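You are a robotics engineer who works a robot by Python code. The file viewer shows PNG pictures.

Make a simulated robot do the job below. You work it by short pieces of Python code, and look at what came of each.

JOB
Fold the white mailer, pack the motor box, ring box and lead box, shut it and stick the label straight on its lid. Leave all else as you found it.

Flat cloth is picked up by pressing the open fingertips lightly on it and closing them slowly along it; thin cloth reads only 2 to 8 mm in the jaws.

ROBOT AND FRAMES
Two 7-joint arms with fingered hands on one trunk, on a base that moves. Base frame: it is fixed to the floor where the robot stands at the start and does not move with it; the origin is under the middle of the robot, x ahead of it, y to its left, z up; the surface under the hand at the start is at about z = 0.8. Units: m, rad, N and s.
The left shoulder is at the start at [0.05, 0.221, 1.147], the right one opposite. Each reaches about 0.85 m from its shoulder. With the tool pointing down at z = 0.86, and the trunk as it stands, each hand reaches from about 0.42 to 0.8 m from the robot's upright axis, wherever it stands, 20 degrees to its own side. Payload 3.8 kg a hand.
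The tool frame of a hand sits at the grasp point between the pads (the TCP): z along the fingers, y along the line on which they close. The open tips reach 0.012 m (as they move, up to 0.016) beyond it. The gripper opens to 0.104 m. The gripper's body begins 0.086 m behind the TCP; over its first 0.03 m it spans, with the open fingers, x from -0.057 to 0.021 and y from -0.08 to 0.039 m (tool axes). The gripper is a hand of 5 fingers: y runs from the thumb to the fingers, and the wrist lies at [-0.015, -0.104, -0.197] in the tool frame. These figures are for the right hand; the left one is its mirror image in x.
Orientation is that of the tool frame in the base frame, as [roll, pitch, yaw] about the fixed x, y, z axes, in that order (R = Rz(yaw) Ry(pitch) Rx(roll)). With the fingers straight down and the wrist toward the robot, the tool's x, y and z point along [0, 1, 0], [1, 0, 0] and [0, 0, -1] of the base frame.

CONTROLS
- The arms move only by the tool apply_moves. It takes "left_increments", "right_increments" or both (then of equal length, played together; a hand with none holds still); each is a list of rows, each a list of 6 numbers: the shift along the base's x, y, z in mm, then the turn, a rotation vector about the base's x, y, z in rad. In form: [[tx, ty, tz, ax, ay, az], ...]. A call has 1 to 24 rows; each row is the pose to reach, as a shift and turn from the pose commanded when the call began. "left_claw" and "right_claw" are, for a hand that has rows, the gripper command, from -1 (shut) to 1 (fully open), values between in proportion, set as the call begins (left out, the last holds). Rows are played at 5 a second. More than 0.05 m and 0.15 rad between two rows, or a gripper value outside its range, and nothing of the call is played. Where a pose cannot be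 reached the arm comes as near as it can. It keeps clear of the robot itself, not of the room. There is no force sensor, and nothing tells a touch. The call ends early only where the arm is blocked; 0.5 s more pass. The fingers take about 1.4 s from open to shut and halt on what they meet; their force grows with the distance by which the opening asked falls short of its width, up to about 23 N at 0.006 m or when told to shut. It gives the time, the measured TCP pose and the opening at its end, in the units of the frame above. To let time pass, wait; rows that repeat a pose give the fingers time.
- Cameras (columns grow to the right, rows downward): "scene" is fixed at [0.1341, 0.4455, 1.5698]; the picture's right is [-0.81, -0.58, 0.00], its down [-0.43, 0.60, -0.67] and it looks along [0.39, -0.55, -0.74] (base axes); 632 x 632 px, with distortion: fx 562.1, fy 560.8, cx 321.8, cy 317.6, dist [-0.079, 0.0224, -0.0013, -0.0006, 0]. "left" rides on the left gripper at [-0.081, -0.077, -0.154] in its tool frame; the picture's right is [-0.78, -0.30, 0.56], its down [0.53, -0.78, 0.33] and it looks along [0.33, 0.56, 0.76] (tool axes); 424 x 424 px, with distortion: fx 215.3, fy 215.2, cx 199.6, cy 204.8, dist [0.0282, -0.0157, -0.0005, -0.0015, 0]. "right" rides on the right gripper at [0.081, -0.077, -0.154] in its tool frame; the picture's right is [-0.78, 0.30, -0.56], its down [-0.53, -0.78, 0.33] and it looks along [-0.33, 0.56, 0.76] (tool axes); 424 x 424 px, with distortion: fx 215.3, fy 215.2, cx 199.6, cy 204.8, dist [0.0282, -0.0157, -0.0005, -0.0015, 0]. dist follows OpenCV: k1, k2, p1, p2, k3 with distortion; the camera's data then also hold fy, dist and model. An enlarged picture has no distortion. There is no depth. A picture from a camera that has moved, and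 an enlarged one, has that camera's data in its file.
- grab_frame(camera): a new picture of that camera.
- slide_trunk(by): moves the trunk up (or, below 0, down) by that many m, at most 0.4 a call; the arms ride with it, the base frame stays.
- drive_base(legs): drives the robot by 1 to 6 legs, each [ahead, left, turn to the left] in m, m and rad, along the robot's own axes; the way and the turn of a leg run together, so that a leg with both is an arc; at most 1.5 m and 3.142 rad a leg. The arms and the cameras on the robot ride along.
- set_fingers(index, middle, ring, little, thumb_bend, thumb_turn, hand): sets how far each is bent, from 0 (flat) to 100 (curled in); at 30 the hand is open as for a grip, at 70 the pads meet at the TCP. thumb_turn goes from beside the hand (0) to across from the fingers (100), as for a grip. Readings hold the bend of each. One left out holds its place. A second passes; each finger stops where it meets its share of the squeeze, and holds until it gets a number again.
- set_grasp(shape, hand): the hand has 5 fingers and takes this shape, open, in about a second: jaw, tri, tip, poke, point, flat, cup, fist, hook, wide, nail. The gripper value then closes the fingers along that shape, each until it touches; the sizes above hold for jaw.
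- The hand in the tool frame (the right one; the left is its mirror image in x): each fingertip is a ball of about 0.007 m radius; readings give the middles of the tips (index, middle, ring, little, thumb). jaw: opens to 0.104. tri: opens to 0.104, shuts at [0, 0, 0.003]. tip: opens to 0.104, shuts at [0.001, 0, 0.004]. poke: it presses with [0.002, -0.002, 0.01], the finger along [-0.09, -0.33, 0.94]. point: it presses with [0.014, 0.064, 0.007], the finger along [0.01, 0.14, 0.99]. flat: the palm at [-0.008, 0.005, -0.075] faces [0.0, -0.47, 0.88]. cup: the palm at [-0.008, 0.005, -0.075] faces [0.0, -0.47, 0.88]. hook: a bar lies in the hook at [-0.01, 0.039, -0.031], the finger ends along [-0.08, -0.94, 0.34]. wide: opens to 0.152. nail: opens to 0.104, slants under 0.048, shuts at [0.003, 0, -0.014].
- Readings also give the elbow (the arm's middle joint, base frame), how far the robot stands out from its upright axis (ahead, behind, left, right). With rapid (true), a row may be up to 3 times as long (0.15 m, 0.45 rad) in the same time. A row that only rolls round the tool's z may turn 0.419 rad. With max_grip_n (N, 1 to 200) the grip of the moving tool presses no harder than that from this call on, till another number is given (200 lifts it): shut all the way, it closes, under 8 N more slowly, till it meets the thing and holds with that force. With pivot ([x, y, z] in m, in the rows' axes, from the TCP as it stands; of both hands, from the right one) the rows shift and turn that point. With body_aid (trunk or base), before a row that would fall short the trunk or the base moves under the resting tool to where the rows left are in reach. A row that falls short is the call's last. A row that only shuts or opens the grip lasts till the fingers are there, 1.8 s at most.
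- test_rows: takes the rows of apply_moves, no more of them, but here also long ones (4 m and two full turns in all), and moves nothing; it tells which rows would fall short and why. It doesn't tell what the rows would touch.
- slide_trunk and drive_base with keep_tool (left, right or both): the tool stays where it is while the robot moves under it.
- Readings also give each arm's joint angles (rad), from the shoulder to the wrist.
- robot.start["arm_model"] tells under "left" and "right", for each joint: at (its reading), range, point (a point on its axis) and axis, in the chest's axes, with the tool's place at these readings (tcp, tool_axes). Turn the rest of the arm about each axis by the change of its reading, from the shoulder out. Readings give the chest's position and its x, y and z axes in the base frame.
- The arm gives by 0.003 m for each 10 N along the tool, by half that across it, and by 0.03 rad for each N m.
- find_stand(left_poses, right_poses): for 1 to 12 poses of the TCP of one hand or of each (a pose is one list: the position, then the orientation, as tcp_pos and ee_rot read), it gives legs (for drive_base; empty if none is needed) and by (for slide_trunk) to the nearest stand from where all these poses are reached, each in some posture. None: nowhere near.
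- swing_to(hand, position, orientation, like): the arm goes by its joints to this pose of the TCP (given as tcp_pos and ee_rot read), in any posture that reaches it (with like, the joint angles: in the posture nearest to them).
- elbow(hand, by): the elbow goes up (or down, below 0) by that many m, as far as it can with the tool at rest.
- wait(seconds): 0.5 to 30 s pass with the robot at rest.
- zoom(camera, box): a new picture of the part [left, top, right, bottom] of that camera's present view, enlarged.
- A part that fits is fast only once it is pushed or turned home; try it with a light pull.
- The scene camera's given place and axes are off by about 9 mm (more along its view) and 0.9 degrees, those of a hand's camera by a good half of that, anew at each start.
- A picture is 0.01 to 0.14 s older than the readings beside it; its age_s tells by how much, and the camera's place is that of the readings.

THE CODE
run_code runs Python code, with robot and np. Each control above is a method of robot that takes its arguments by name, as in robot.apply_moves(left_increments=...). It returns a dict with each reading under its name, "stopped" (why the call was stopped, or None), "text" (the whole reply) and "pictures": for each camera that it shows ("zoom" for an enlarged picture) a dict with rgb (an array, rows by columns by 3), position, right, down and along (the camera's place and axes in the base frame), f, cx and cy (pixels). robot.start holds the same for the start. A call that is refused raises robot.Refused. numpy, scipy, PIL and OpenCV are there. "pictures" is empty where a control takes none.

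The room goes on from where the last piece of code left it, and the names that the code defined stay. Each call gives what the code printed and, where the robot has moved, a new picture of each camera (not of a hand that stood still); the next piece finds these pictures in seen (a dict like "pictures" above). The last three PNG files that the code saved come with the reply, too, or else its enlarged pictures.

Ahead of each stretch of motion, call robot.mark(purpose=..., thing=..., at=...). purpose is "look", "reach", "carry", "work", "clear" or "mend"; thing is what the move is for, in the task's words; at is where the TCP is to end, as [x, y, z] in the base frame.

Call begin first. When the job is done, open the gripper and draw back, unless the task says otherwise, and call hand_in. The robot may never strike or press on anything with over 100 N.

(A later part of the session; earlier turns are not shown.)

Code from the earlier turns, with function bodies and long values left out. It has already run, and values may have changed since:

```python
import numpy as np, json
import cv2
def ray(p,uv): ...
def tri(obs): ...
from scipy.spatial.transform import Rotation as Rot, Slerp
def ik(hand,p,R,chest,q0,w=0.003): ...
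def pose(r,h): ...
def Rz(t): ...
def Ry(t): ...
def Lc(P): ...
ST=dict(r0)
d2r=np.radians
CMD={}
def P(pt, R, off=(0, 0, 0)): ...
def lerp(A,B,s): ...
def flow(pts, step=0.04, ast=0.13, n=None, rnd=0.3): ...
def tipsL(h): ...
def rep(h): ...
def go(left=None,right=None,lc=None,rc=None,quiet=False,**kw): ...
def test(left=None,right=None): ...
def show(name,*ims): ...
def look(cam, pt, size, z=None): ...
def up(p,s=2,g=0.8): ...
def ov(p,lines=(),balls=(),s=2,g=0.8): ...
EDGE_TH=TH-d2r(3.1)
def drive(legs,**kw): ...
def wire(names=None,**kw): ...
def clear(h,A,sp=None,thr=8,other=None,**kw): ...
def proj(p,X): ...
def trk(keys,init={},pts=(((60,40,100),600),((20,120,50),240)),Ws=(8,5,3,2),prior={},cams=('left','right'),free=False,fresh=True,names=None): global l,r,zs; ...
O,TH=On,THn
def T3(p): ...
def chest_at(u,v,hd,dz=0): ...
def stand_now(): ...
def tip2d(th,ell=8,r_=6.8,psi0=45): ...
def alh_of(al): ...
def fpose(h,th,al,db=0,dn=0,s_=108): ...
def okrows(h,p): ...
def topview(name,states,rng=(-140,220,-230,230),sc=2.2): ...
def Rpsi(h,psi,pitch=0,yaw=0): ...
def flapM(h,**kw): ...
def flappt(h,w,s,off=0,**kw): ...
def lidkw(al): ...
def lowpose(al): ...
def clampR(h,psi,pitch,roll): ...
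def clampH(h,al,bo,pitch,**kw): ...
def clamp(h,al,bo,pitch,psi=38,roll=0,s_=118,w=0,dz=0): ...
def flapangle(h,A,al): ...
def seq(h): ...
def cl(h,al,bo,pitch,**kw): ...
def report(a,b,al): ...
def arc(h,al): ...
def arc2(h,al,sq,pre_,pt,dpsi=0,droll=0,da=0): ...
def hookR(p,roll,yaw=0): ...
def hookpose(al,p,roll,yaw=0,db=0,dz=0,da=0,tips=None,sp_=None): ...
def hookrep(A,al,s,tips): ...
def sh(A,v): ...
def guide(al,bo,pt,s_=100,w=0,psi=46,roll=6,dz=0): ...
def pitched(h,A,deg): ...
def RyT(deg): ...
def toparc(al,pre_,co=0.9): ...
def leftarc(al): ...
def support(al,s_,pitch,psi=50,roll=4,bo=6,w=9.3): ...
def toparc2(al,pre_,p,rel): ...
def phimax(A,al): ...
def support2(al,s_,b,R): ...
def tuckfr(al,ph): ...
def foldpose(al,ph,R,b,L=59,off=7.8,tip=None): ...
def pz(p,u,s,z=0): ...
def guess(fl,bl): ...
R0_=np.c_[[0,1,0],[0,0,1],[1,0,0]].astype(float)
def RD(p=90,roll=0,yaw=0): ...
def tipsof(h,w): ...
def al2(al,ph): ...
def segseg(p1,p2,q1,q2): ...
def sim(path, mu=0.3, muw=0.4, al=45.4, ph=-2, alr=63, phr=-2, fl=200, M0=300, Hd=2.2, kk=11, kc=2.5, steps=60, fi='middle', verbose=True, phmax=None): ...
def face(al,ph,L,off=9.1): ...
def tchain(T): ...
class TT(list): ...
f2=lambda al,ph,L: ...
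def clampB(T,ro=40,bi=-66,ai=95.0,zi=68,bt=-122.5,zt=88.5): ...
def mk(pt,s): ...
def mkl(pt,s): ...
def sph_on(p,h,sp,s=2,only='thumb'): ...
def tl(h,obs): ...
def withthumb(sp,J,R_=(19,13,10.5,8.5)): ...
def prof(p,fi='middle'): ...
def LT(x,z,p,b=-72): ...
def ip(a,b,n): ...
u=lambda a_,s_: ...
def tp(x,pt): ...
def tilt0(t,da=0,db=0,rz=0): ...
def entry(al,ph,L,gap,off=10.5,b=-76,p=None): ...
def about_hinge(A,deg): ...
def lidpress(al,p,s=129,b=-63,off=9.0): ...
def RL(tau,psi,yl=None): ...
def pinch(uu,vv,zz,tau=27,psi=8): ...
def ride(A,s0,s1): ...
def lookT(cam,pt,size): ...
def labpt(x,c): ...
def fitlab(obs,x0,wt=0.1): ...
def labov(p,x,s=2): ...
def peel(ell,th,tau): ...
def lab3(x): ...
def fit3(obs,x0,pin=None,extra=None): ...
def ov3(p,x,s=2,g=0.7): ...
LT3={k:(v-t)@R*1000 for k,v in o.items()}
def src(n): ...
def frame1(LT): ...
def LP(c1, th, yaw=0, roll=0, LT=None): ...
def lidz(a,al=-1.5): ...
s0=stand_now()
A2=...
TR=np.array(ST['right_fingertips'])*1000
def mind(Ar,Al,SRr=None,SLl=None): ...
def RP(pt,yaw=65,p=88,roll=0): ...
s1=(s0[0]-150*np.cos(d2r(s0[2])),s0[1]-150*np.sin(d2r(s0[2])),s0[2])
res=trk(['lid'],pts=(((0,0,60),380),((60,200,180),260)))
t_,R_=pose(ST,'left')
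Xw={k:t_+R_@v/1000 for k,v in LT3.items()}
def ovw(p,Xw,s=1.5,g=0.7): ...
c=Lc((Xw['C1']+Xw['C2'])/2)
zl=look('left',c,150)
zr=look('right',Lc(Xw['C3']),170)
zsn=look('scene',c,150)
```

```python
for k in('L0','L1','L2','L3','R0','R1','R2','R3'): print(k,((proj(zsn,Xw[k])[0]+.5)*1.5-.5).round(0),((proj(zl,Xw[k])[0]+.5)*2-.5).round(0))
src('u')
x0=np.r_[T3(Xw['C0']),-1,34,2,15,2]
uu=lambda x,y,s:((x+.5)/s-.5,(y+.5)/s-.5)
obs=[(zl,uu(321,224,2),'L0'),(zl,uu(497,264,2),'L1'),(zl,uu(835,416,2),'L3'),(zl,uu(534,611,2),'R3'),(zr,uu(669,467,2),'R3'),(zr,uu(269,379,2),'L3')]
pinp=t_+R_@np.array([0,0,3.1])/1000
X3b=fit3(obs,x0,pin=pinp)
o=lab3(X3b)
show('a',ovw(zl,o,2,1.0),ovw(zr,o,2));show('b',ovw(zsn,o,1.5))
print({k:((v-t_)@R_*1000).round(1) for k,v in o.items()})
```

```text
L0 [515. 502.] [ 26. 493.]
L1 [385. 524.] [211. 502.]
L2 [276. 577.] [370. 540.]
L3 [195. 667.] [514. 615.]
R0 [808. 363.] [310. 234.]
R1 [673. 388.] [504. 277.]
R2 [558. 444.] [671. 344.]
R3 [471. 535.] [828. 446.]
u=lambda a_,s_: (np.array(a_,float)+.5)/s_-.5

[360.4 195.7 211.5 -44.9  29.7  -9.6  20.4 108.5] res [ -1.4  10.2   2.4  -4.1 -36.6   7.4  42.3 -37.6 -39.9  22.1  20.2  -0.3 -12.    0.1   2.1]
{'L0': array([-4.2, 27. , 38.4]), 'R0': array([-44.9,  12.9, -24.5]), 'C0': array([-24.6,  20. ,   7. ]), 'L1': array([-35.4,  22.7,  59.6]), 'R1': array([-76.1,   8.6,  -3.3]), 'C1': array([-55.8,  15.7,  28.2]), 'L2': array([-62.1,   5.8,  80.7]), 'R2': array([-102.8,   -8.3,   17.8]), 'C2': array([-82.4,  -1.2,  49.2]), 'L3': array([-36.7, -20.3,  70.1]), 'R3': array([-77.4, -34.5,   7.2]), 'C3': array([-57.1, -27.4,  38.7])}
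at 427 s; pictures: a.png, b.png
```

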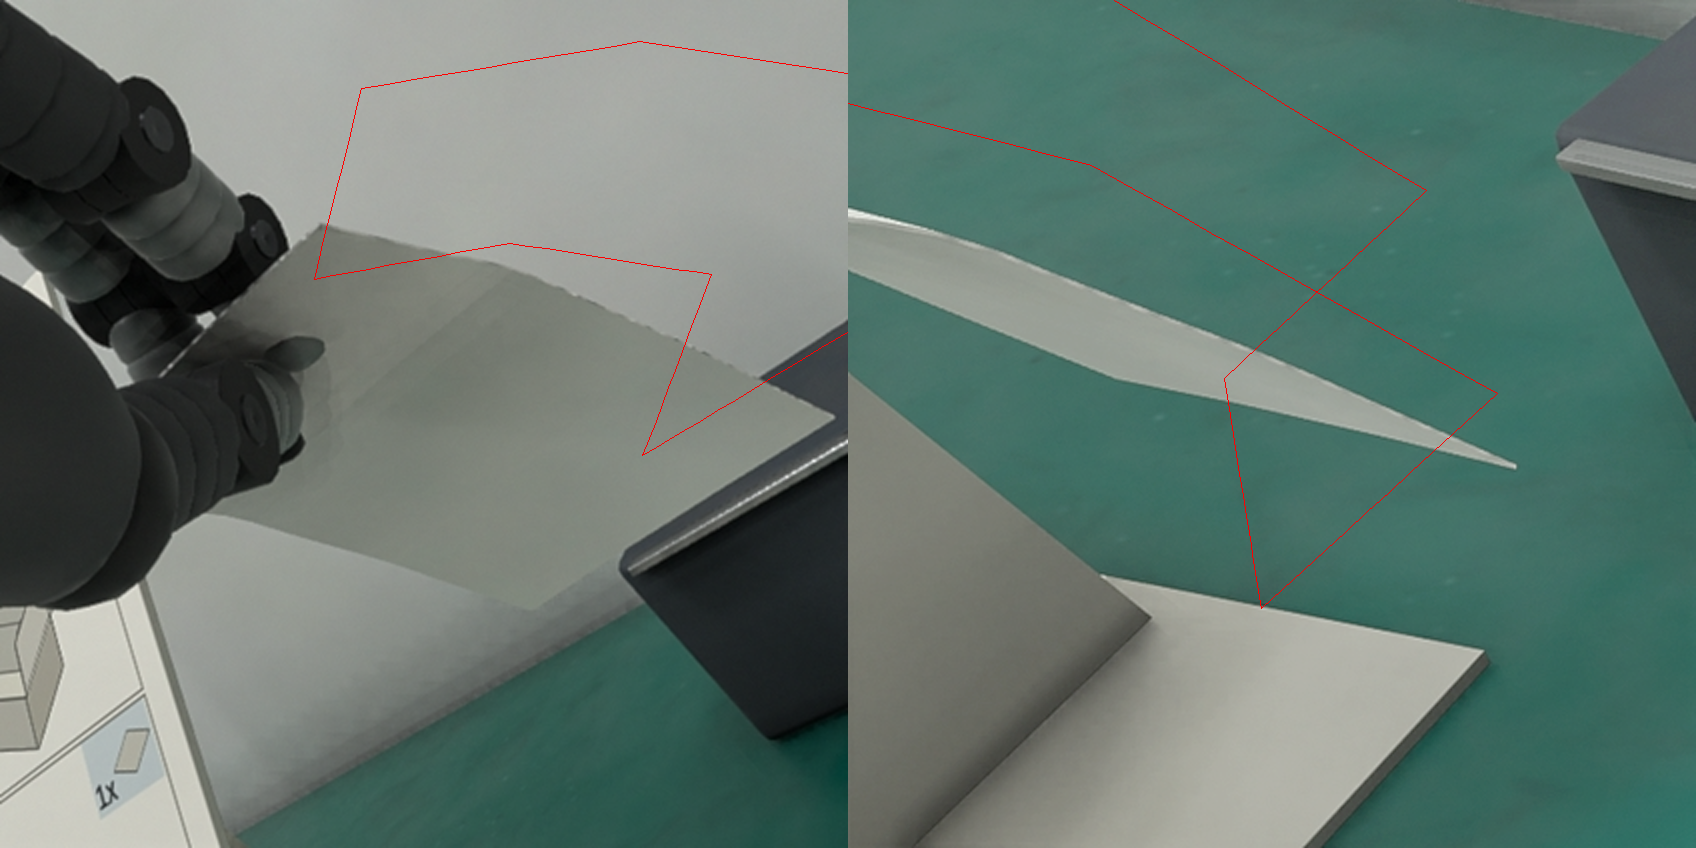

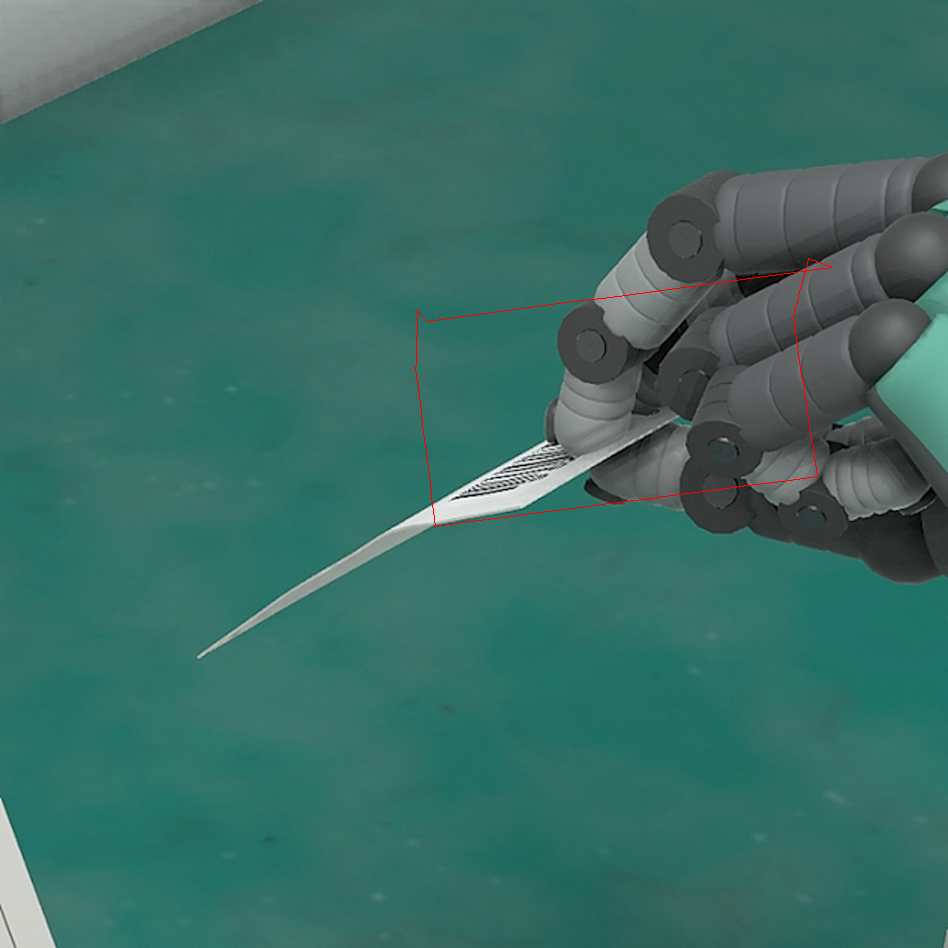

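```python
obs=[(zl,uu(321,224,2),'R0'),(zl,uu(497,264,2),'R1'),(zl,uu(835,416,2),'R3'),(zl,uu(534,611,2),'L3'),(zr,uu(669,467,2),'R3'),(zr,uu(269,379,2),'L3'),(zsn,uu(522,508,1.5),'L0'),(zsn,uu(198,658,1.5),'L3')]
X3b=fit3(obs,x0,pin=pinp)
o=lab3(X3b)
show('a',ovw(zl,o,2,1.0),ovw(zr,o,2));show('b',ovw(zsn,o,1.5))
LT4={k:((v-t_)@R_*1000) for k,v in o.items()};print({k:v.round(1) for k,v in LT4.items()})
print(Rot.from_matrix(frame1(LT4)@frame1(LT3).T).as_rotvec()*57.3)
```

```text
[329.4 218.6 207.2  -1.8  34.3  -1.9  15.2   0.1] res [-0.5 -0.7  2.1 -0.5  0.9 -0.4  0.8 -0.6 -1.3  0.  -0.9 -0.6 -1.1  1.   0.2  0.9  0.3  0.  -0. ]
{'L0': array([40.6, -0.7,  2.8]), 'R0': array([-31.4,   1.4, -22.1]), 'C0': array([ 4.6,  0.4, -9.6]), 'L1': array([28.1, -3.5, 38.6]), 'R1': array([-43.9,  -1.3,  13.7]), 'C1': array([-7.9, -2.4, 26.1]), 'L2': array([ 16.1, -16.1,  72.3]), 'R2': array([-55.9, -13.9,  47.4]), 'C2': array([-19.9, -15. ,  59.9]), 'L3': array([  4. , -28.7, 106. ]), 'R3': array([-67.9, -26.6,  81.1]), 'C3': array([-31.9, -27.7,  93.6])}
[ 0.893 -0.483 -3.152]
at 427 s; pictures: a.png, b.png
```

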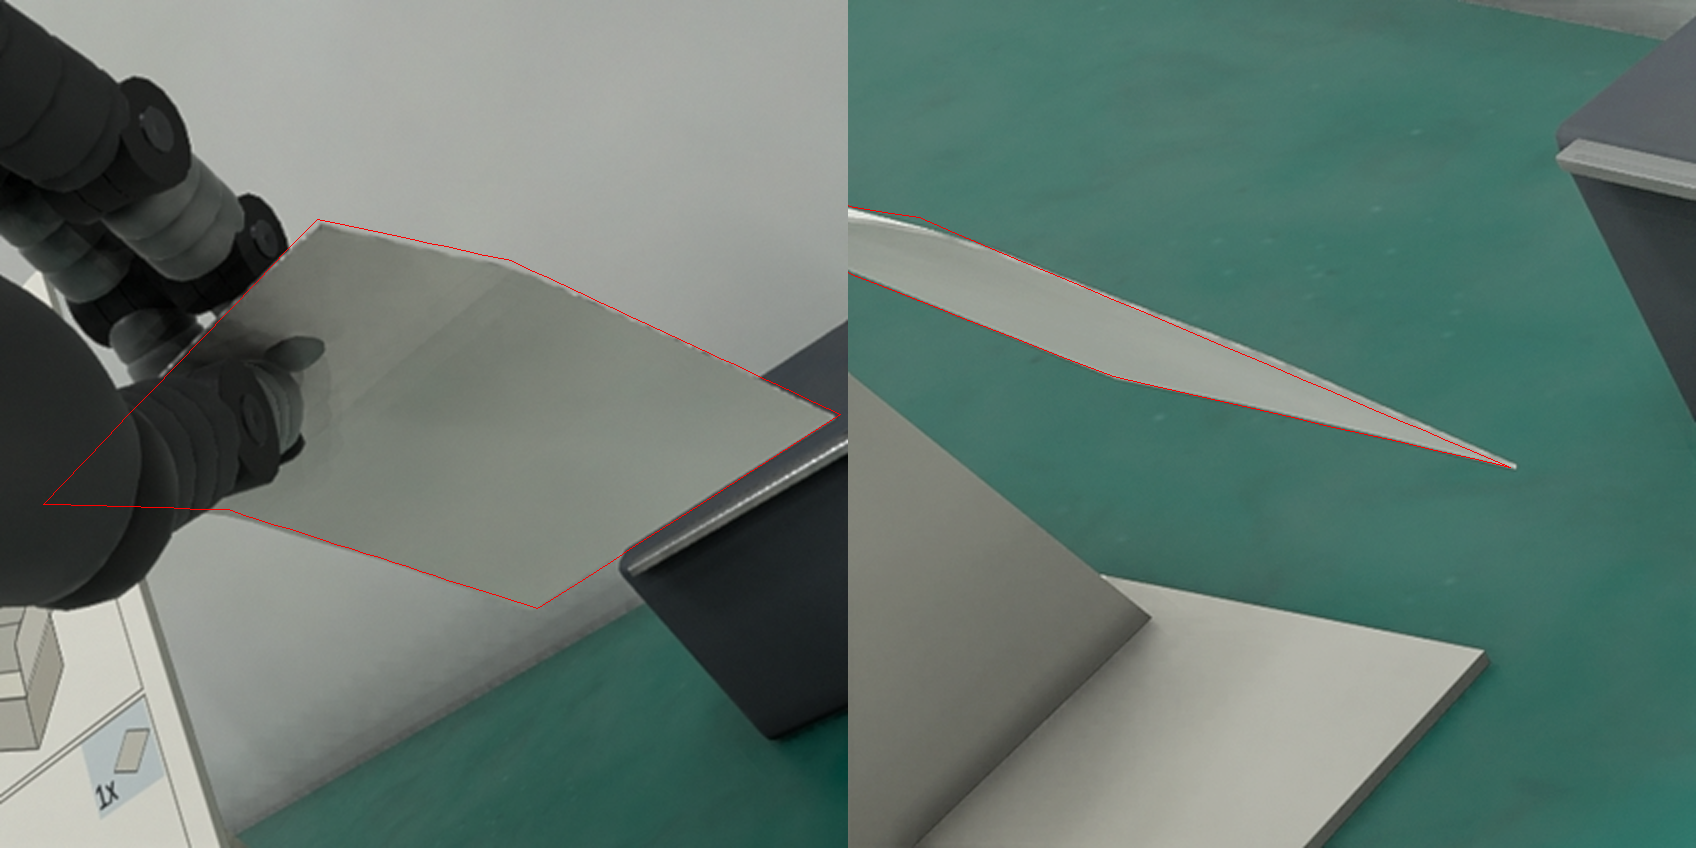

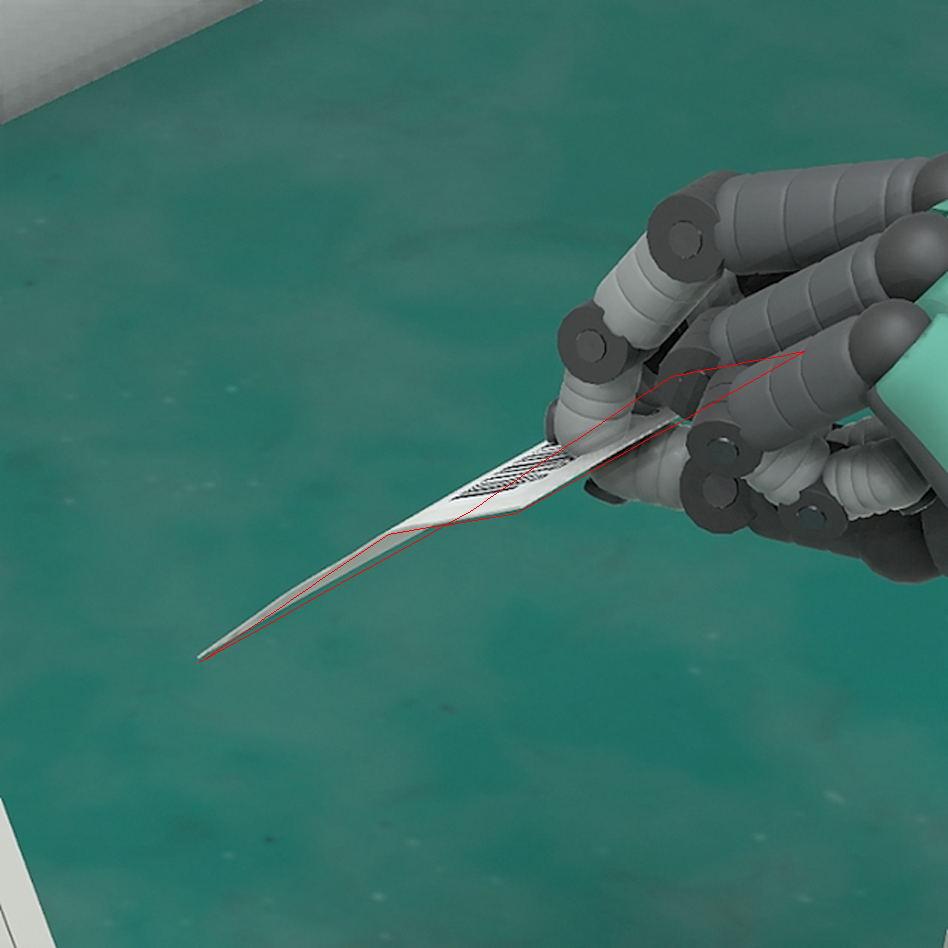

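```python
LT3=LT4
AL=-2.0
def lz(a): return lidz(a,AL)
R_h=LP([0,0,0],33)[1]
HOV=P([63.5,-20.2,lz(63.5)+11],R_h,LT3['C3'])
mid=lerp(CMD['left'],HOV,0.75);mid=sh(mid,[0,0,8])
pth=flow([CMD['left'],mid,HOV],step=0.025,ast=0.08)
pth=pth[:-1]+[lerp(pth[-2],HOV,.65),HOV]
print(len(pth),okrows('left',pth))
for A in pth[::2]+[HOV]:
    print(Lc(A[0]).round(0),Lc(A[0]+A[1]@LT3['C3']/1000).round(0),clear('left',A,thr=15),mind(CMD['right'],A))
print(mind(CMD['right'],LP([-11,-20.2,79+8],31)))
test(left=pth)
print(tipsL('right').round(0))
```

```text
12 True
[ 77. 197. 199.] [147. 212. 126.] [] (153, 'thumbT', 'cam')
[ 59. 153. 194.] [131. 165. 121.] [] (128, 'thumbT', 'cam')
[ 42. 109. 189.] [114. 118. 116.] [] (114, 'thumbT', 'cam')
[ 24.  65. 183.] [ 97.  71. 111.] [] (113, 'thumbT', 'cam')
[  7.  21. 175.] [ 80.  25. 103.] [] (125, 'thumbT', 'cam')
[ -7. -14. 164.] [ 66. -12.  93.] [] (97, 'thumbT', 'index1')
[-10. -21. 162.] [ 64. -20.  90.] [] (90, 'thumbT', 'index1')
(96, 'thumbT', 'index1')
every row is in reach
left fingertips at the last pose, as now bent (base frame): [[0.327, -0.506, 0.963], [0.329, -0.488, 0.967], [0.267, -0.464, 0.992], [0.264, -0.452, 0.995], [0.323, -0.495, 0.957]]
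[[ 129.  -82.  132.]
 [ 127.  -97.  123.]
 [ 127. -114.  118.]
 [ 144. -131.  121.]
 [  13. -137.  151.]]
at 427 s; pictures: scene
```

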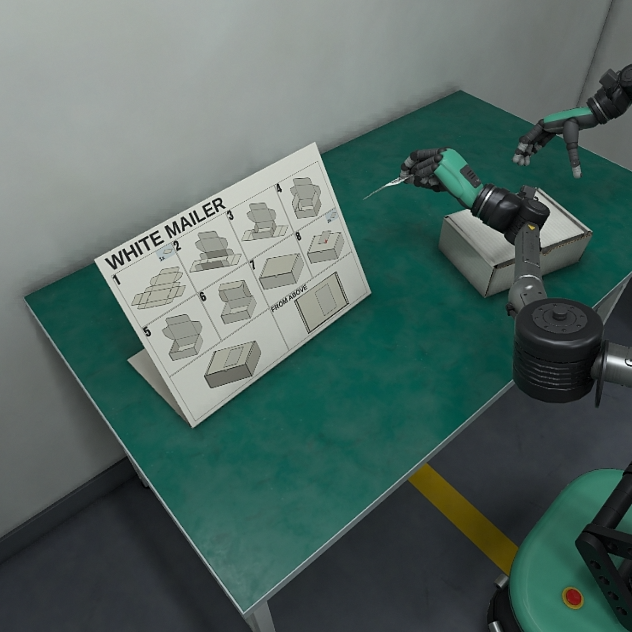

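```python
HOV=P([63.5,-20.2,lz(63.5)+13],R_h,LT3['C3'])
mid=sh(lerp(CMD['left'],HOV,0.75),[0,0,8])
pth=flow([CMD['left'],mid,HOV],step=0.025,ast=0.08)
pth=pth[:-1]+[lerp(pth[-2],HOV,.65),HOV]
robot.mark(purpose='carry',thing='label',at=[float(x) for x in HOV[0]])
go(left=pth)
def labshots(s=170,c=None):
    global zl,zr,zsn,Xw,t_,R_
    t_,R_=pose(ST,'left');Xw={k:t_+R_@v/1000 for k,v in LT3.items()}
    c=Lc((Xw['C1']+Xw['C2'])/2) if c is None else c
    zl=look('left',c,s);zr=look('right',c,s+60);zsn=look('scene',c,s+60)
labshots()
show('a',ovw(zl,Xw,2,1.0),ovw(zr,Xw,2,1.0));show('b',ovw(zsn,Xw,1.5,1.0));show('c',up(zl,2,1.2),up(zr,2,1.2))
```

```text
TEXT ["left joints allow a turn about the tool's z of: [1.92, -1.222]"]
left tcp [-11.1 -21.5 163.4] err [-1.4 -0.1 -0.9] rot [ 5. -2.  1.] w 0.0002 bend [70.0, 71.0, 100.0, 100.0, 70.0, 100.0] q [1.351, 0.087, -1.77, 1.627, -0.557, -1.571, 1.58]
at 430 s; pictures: scene, left, a.png, b.png, c.png
```

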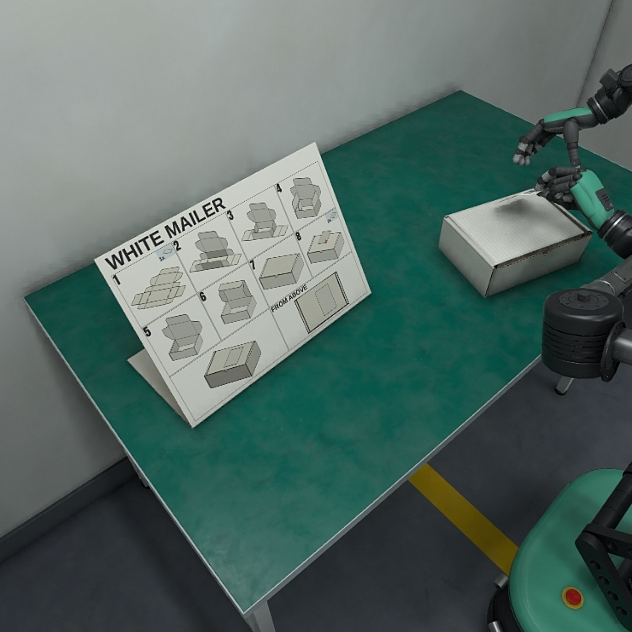

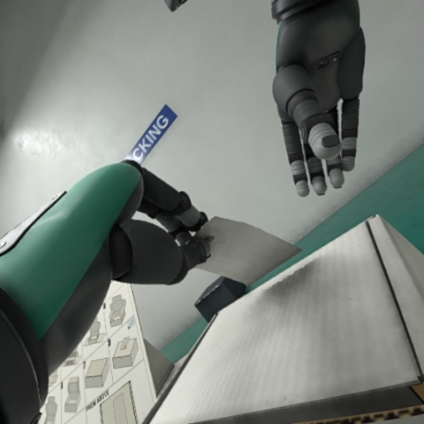

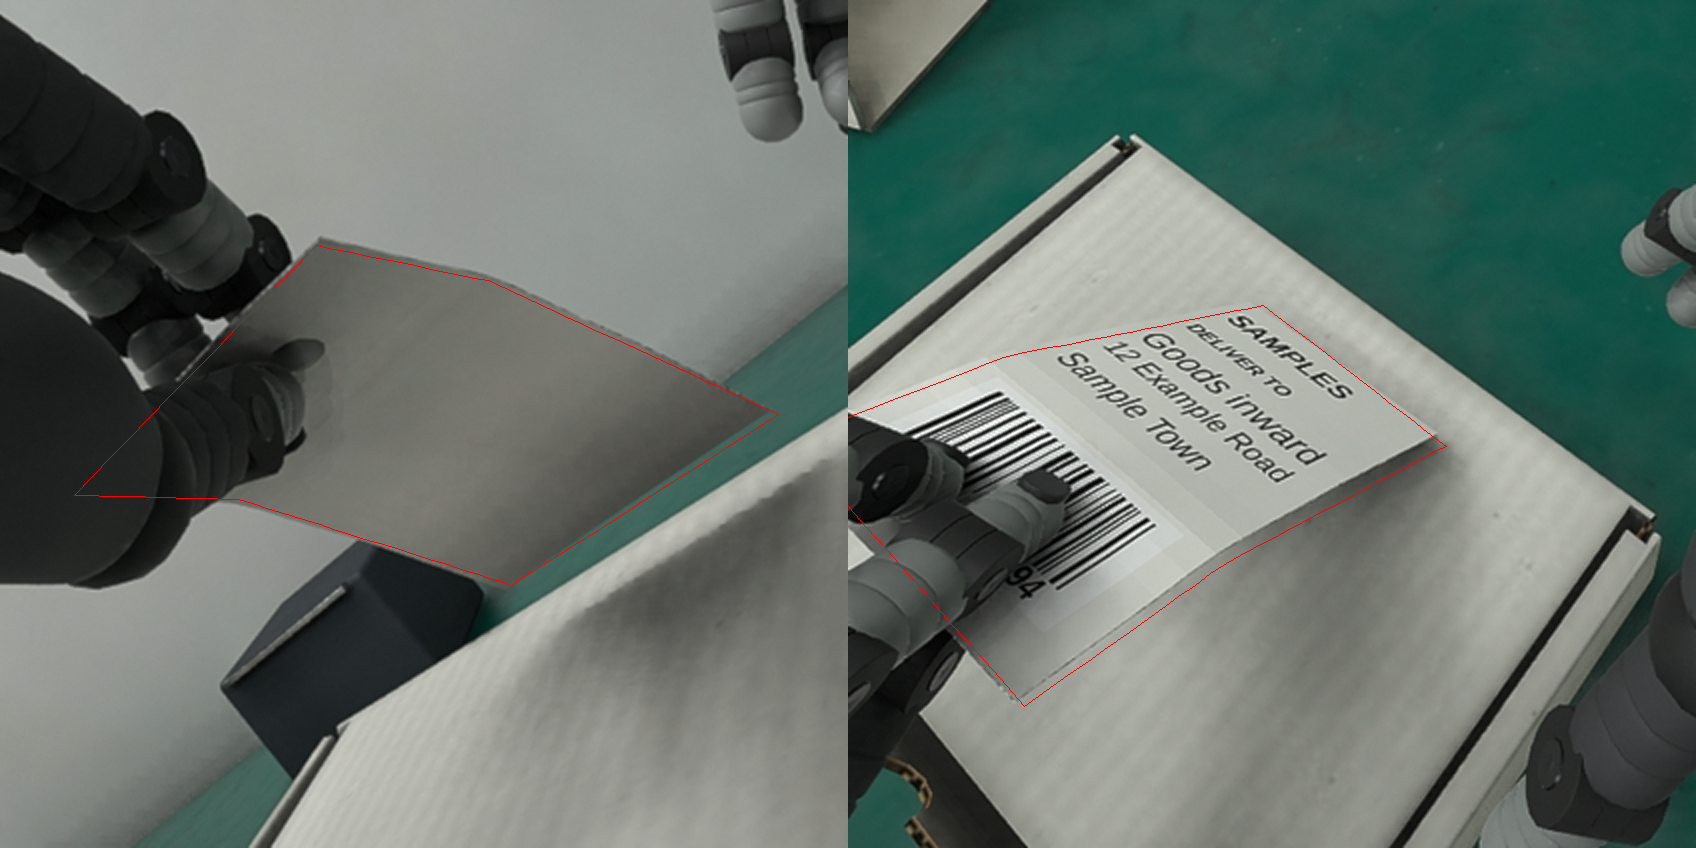

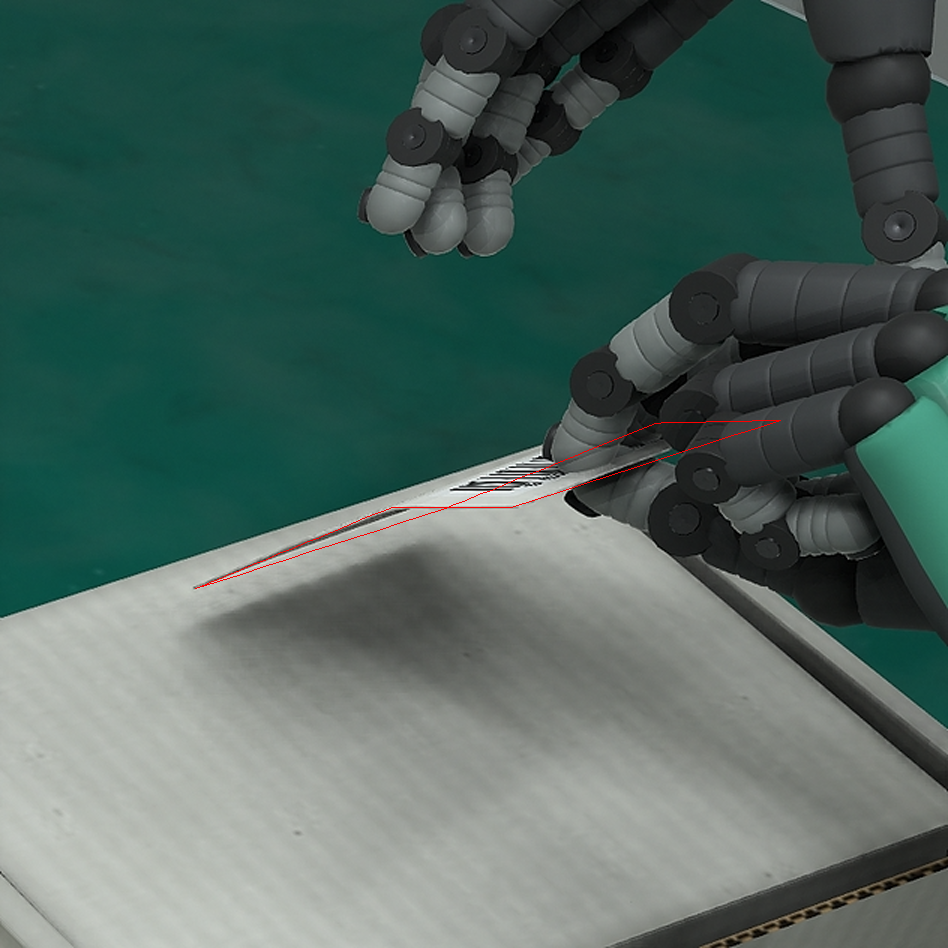

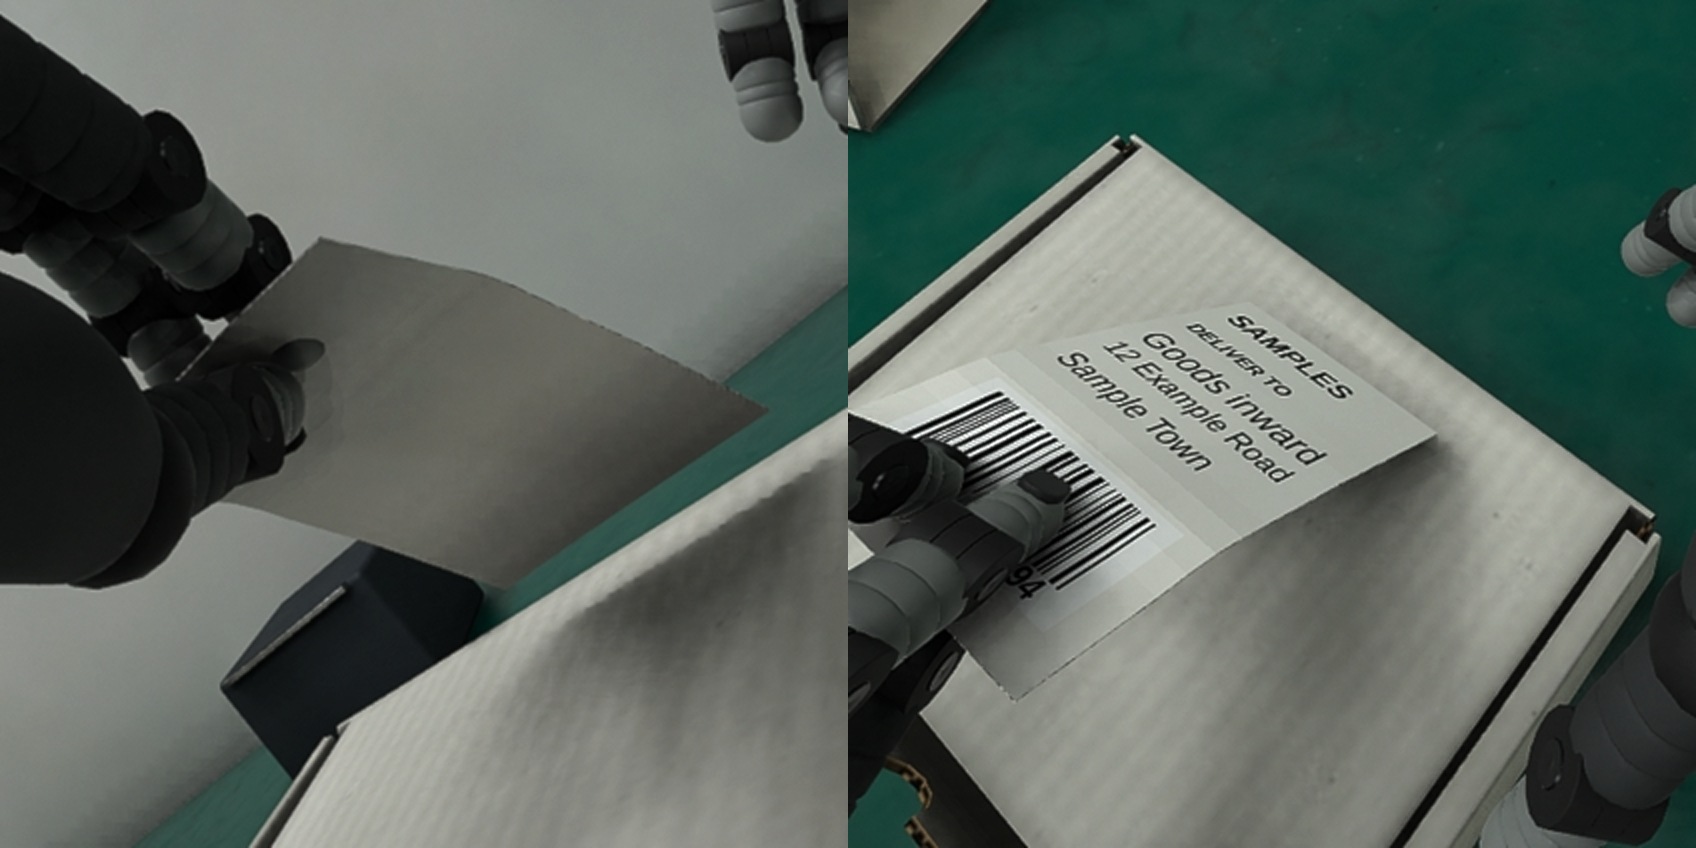

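```python
zr2=look('right',[66,-20,88],130);zl2=look('left',[63,-20,92],130)
zr3=look('right',[40,0,80],330);zl3=look('left',[60,0,80],330)
def enh(p,s=2,lo=None,hi=None):
    im=p['rgb'].astype(float);lo=np.percentile(im,15) if lo is None else lo;hi=np.percentile(im,99.5) if hi is None else hi
    im=np.clip((im-lo)/(hi-lo),0,1)*255;return cv2.resize(im.astype(np.uint8),None,fx=s,fy=s,interpolation=cv2.INTER_CUBIC)
show('a',enh(zr2,2,130,215),up(zl2,2,1.0));show('b',ov(zr3,wire(['lid'],lid=97.5),g=1),ov(zl3,wire(['lid'],lid=97.5),g=1))
```

```text
at 430 s; pictures: a.png, b.png
```

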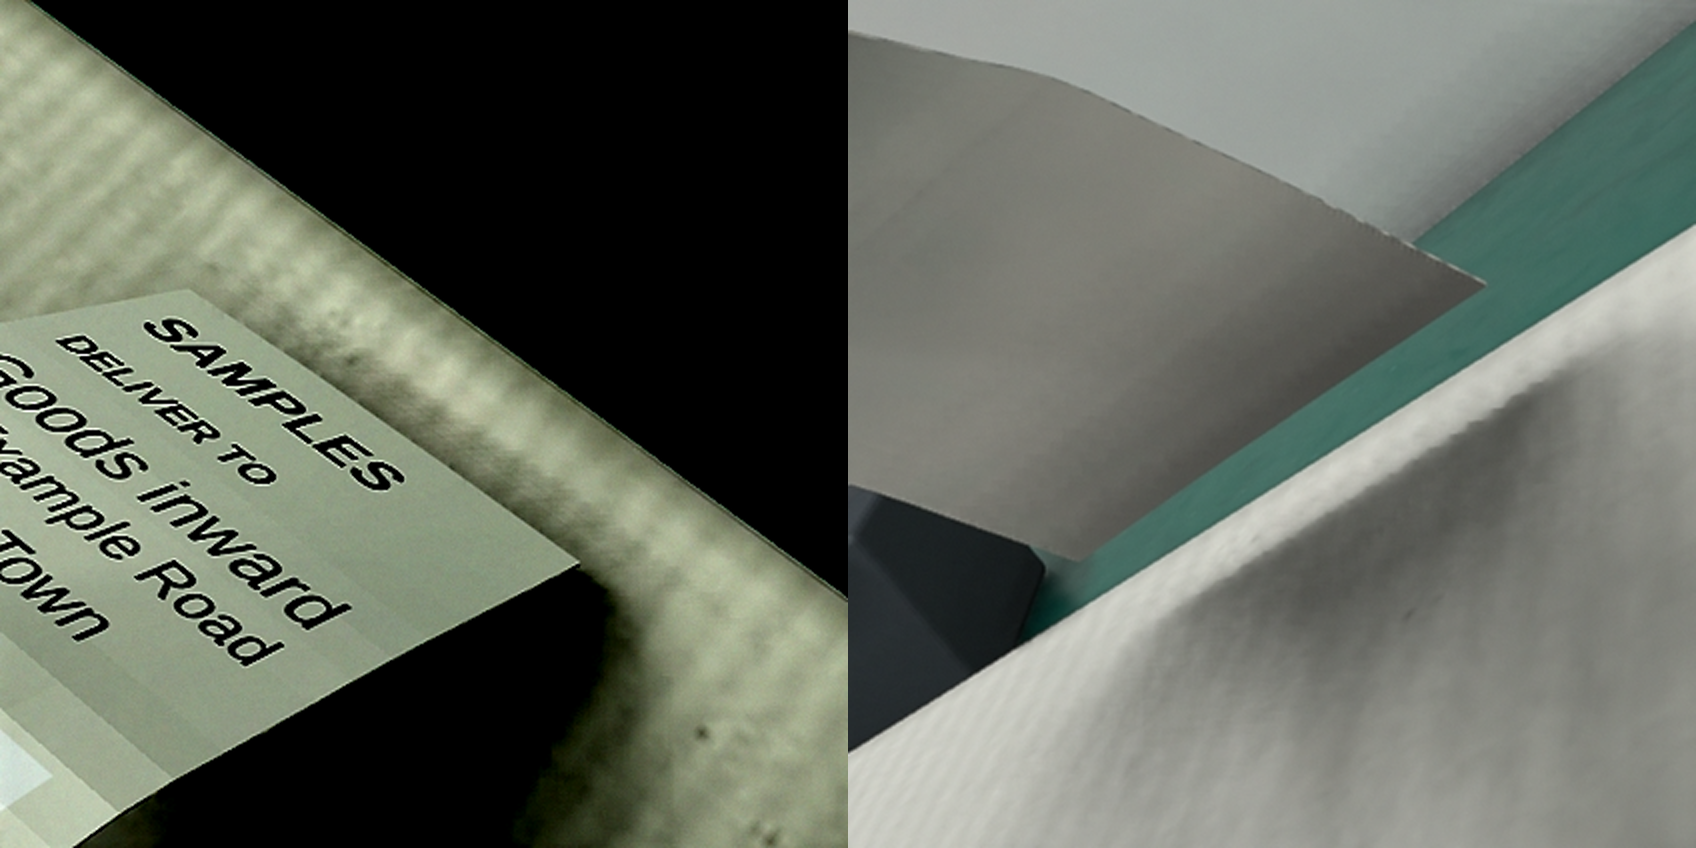

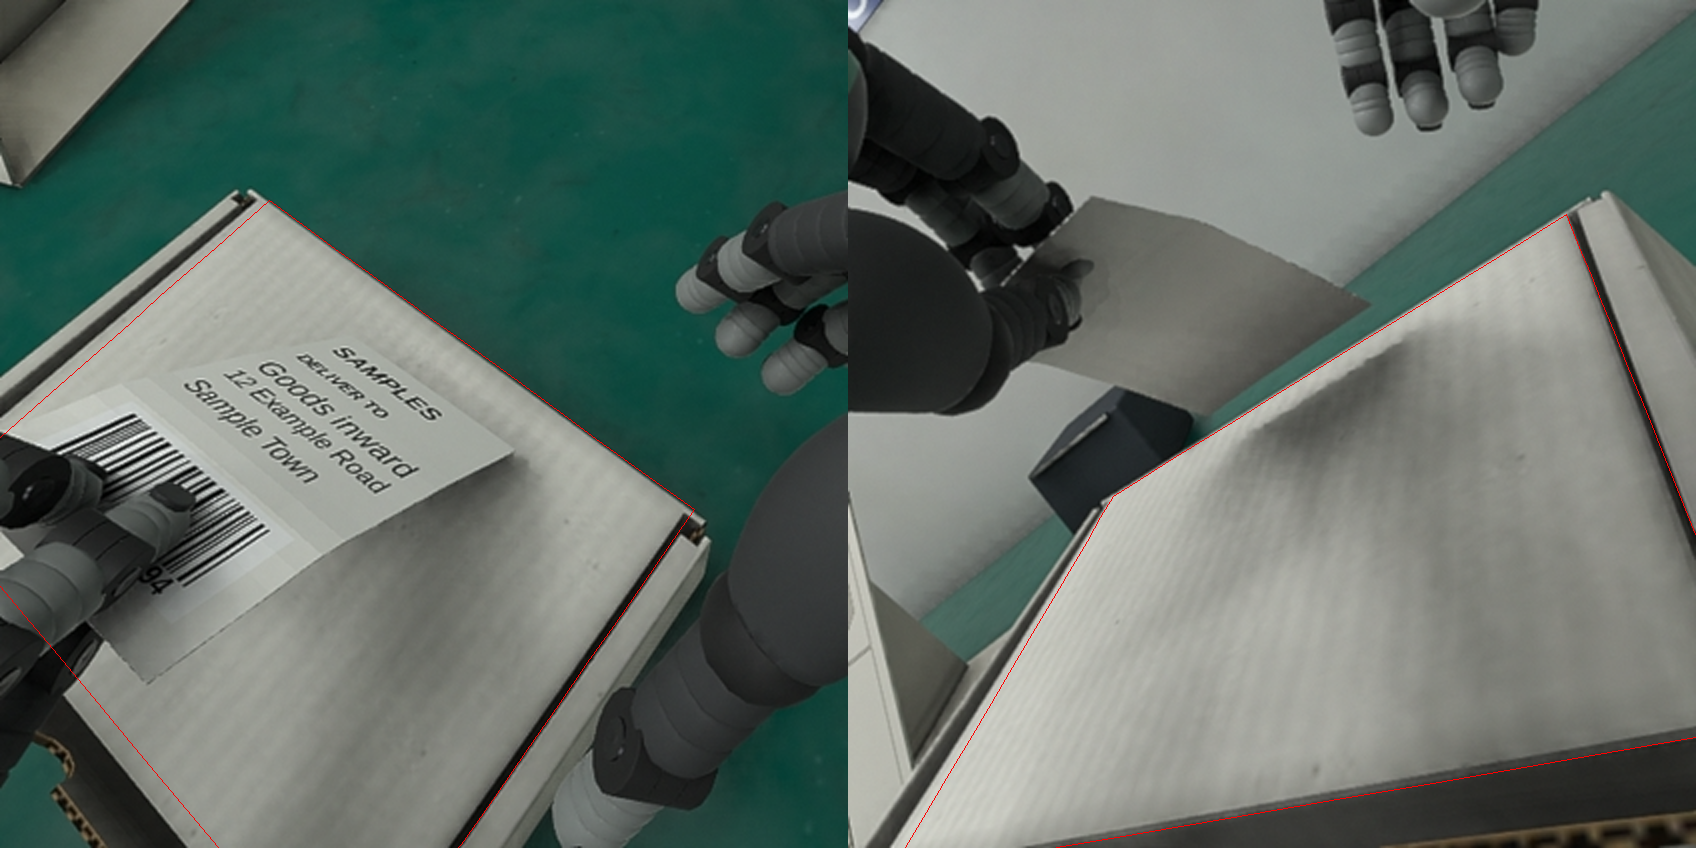

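```python
def T2(*obs):
    X,e=tri([(p,np.array(uv)) for p,uv in obs]);return Lc(X),np.round(np.array(e)*1000,1)
L3,e1=T2((zr2,uu(189,290,2)),(zl2,uu(234,563,2)));R3,e2=T2((zr2,uu(580,566,2)),(zl2,uu(639,286,2)))
print(L3.round(1),e1,R3.round(1),e2,np.linalg.norm(L3-R3))
def pln(p,a,b): return np.cross(ray(p,np.array(a))[0],ray(p,np.array(b))[0])
def ldir(n1,n2):
    d=np.cross(n1,n2)@Rz(TH);d/=np.linalg.norm(d);d*=np.sign(d[1]);return np.degrees(-d[0]/d[1]).round(2),np.degrees(d[2]).round(2)
print('label edge yaw,roll',ldir(pln(zr2,uu(189,290,2),uu(580,566,2)),pln(zl2,uu(234,563,2),uu(639,286,2))))
print('lid edge yaw,roll',ldir(pln(zr2,uu(28,0,2),uu(848,601,2)),pln(zl2,uu(0,752,2),uu(848,226,2))))
print(T2((zr3,uu(251,190,2)),(zl3,uu(255,501,2))),T2((zr3,uu(706,522,2)),(zl3,uu(740,197,2))))
R0c=T2((zr,uu(167,700,2)),(zl,uu(321,238,2)));print('R0',R0c, Lc(Xw['R0']))
print(Lc(zr['position']),Lc(zl['position']))
obs=[(zl,uu(321,238,2),'R0'),(zl2,uu(639,286,2),'R3'),(zl2,uu(234,563,2),'L3'),(zr2,uu(580,566,2),'R3'),(zr2,uu(189,290,2),'L3'),(zr,uu(167,700,2),'R0'),(zsn,uu(513,506,1.5),'L0'),(zsn,uu(194,588,1.5),'L3')]
pinp=t_+R_@np.array([0,0,3.1])/1000
X3c=fit3(obs,np.r_[T3(Xw['C0']),-15,33,0,15,2],pin=pinp);o=lab3(X3c);print({k:Lc(v).round(1) for k,v in o.items()});print(np.degrees(TH-EDGE_TH))
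```

```text
[60.9 20.6 92. ] [1.4 1.4] [ 63.4 -55.7  92.7] [1.1 1.1] 76.34185615193107
label edge yaw,roll (np.float64(2.03), np.float64(-0.65))
lid edge yaw,roll (np.float64(-0.09), np.float64(0.09))
(array([ 84.249, 118.379,  79.846]), array([1.1, 1.1])) (array([  83.803, -116.921,   79.8  ]), array([0.8, 0.8]))
R0 (array([-19.376, -58.225, 169.667]), array([1.2, 1.2])) [-20.215 -58.464 168.634]
[  36.237 -139.28   318.854] [-153.65  -145.496  150.705]
[173.4  14.4 170.  -13.7  33.6  -0.1  13.6   1.2] res [-1.7  0.1 -1.1  0.5 -1.7 -0.4  1.   1.   1.6  0.4  1.1  0.1  0.3  0.2 -0.4  0.8  0.  -0.  -0. ]
{'L0': array([-21.6,  18.2, 170. ]), 'R0': array([-19.6, -58. , 170.1]), 'C0': array([-20.6, -19.9, 170. ]), 'L1': array([ 10. ,  19. , 148.9]), 'R1': array([ 12. , -57.2, 149.1]), 'C1': array([ 11. , -19.1, 149. ]), 'L2': array([ 35.7,  19.6, 121. ]), 'R2': array([ 37.8, -56.6, 121.2]), 'C2': array([ 36.7, -18.5, 121.1]), 'L3': array([60.9, 20.2, 92.6]), 'R3': array([ 62.9, -55.9,  92.7]), 'C3': array([ 61.9, -17.8,  92.7])}
-15.173572092299263
at 430 s; pictures: none, as the robot has not moved
```

```python
x_=X3c.copy();x_[3]+=0.3;o=lab3(x_)
# tool-frame label relative to the commanded pose (absorbs the arm's small steady error)
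Ac=CMD['left'];LT5={k:(v-Ac[0])@Ac[1]*1000 for k,v in o.items()}
AF,BF=63.2,-19.6
def LAY(phi,th=33,dz=0):
    c1=np.array([AF-75.9*np.cos(d2r(phi)),BF,lz(AF)+0.4+75.9*np.sin(d2r(phi))+dz]);return LP(c1,th,LT=LT5)
pth=[LAY(47.8,33.5,7),LAY(47.8,33.5,2),LAY(46.5,33.5,0)]+[LAY(ph,33.5-1.5*(46.5-ph)/41) for ph in(42,36,30,24,18,13,9,6)]
print(okrows('left',pth));
for A in pth: print(Lc(A[0]).round(1),clear('left',A,thr=12,lid=97.2))
print(Lc(Ac[0]).round(1),np.degrees(Rot.from_matrix(pth[0][1]@Ac[1].T).as_rotvec()@Rz(TH)).round(2))
test(left=pth)
```

```text
True
[ -8.6 -21.4 158.2] []
[ -8.6 -21.4 153.2] []
[ -9.9 -21.4 150.1] []
[-14.1 -21.4 145.7] []
[-19.2 -21.4 139.5] []
[-23.5 -21.4 132.7] []
[-27.2 -21.4 125.6] []
[-30.1 -21.4 118.1] []
[-31.9 -21.4 111.6] []
[-33.  -21.4 106.4] ['f:thumb1 11']
[-33.5 -21.4 102.4] ['f:thumb1 7', 'lid:thumb2 9']
[ -9.8 -21.4 164.3] [ 0.09 -0.13 -1.83]
every row is in reach
left fingertips at the last pose, as now bent (base frame): [[0.305, -0.495, 0.904], [0.308, -0.476, 0.908], [0.246, -0.451, 0.93], [0.243, -0.439, 0.933], [0.302, -0.484, 0.897]]
at 430 s; pictures: scene
```

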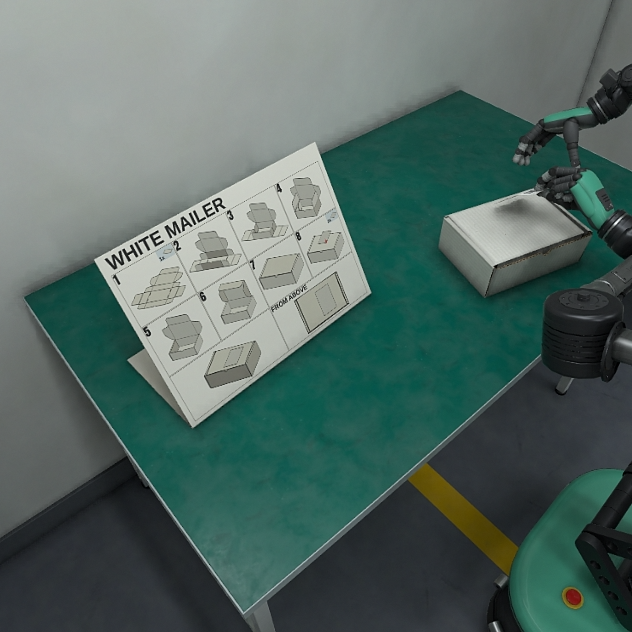

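```python
robot.mark(purpose='carry',thing='label',at=[float(x) for x in pth[-1][0]])
go(left=pth[:6])
def shots2():
    global zl2,zr2,zs2
    zr2=look('right',[25,-20,90],210);zl2=look('left',[30,-20,95],170);zs2=look('scene',[10,-20,90],200)
    tg=[[(63.2,BF+38.1,lz(63)),(63.2,BF-38.1,lz(63)),(-50.7,BF-38.1,lz(-50)),(-50.7,BF+38.1,lz(-50)),(63.2,BF+38.1,lz(63))]]
    show('a',ov(zr2,tg,g=1.2),ov(zl2,tg,g=1.0));show('b',ov(zs2,tg,s=1.5,g=1.2))
shots2()
```

```text
TEXT ["left joints allow a turn about the tool's z of: [2.094, -1.396]"]
left tcp [-23.9 -21.7 132.6] err [-0.3 -0.3 -0.1] rot [ 1.  4. -1.] w 0.0002 bend [70.0, 71.0, 100.0, 100.0, 70.0, 100.0] q [1.297, 0.108, -1.817, 1.625, -0.628, -1.564, 1.635]
at 432 s; pictures: scene, left, a.png, b.png
```

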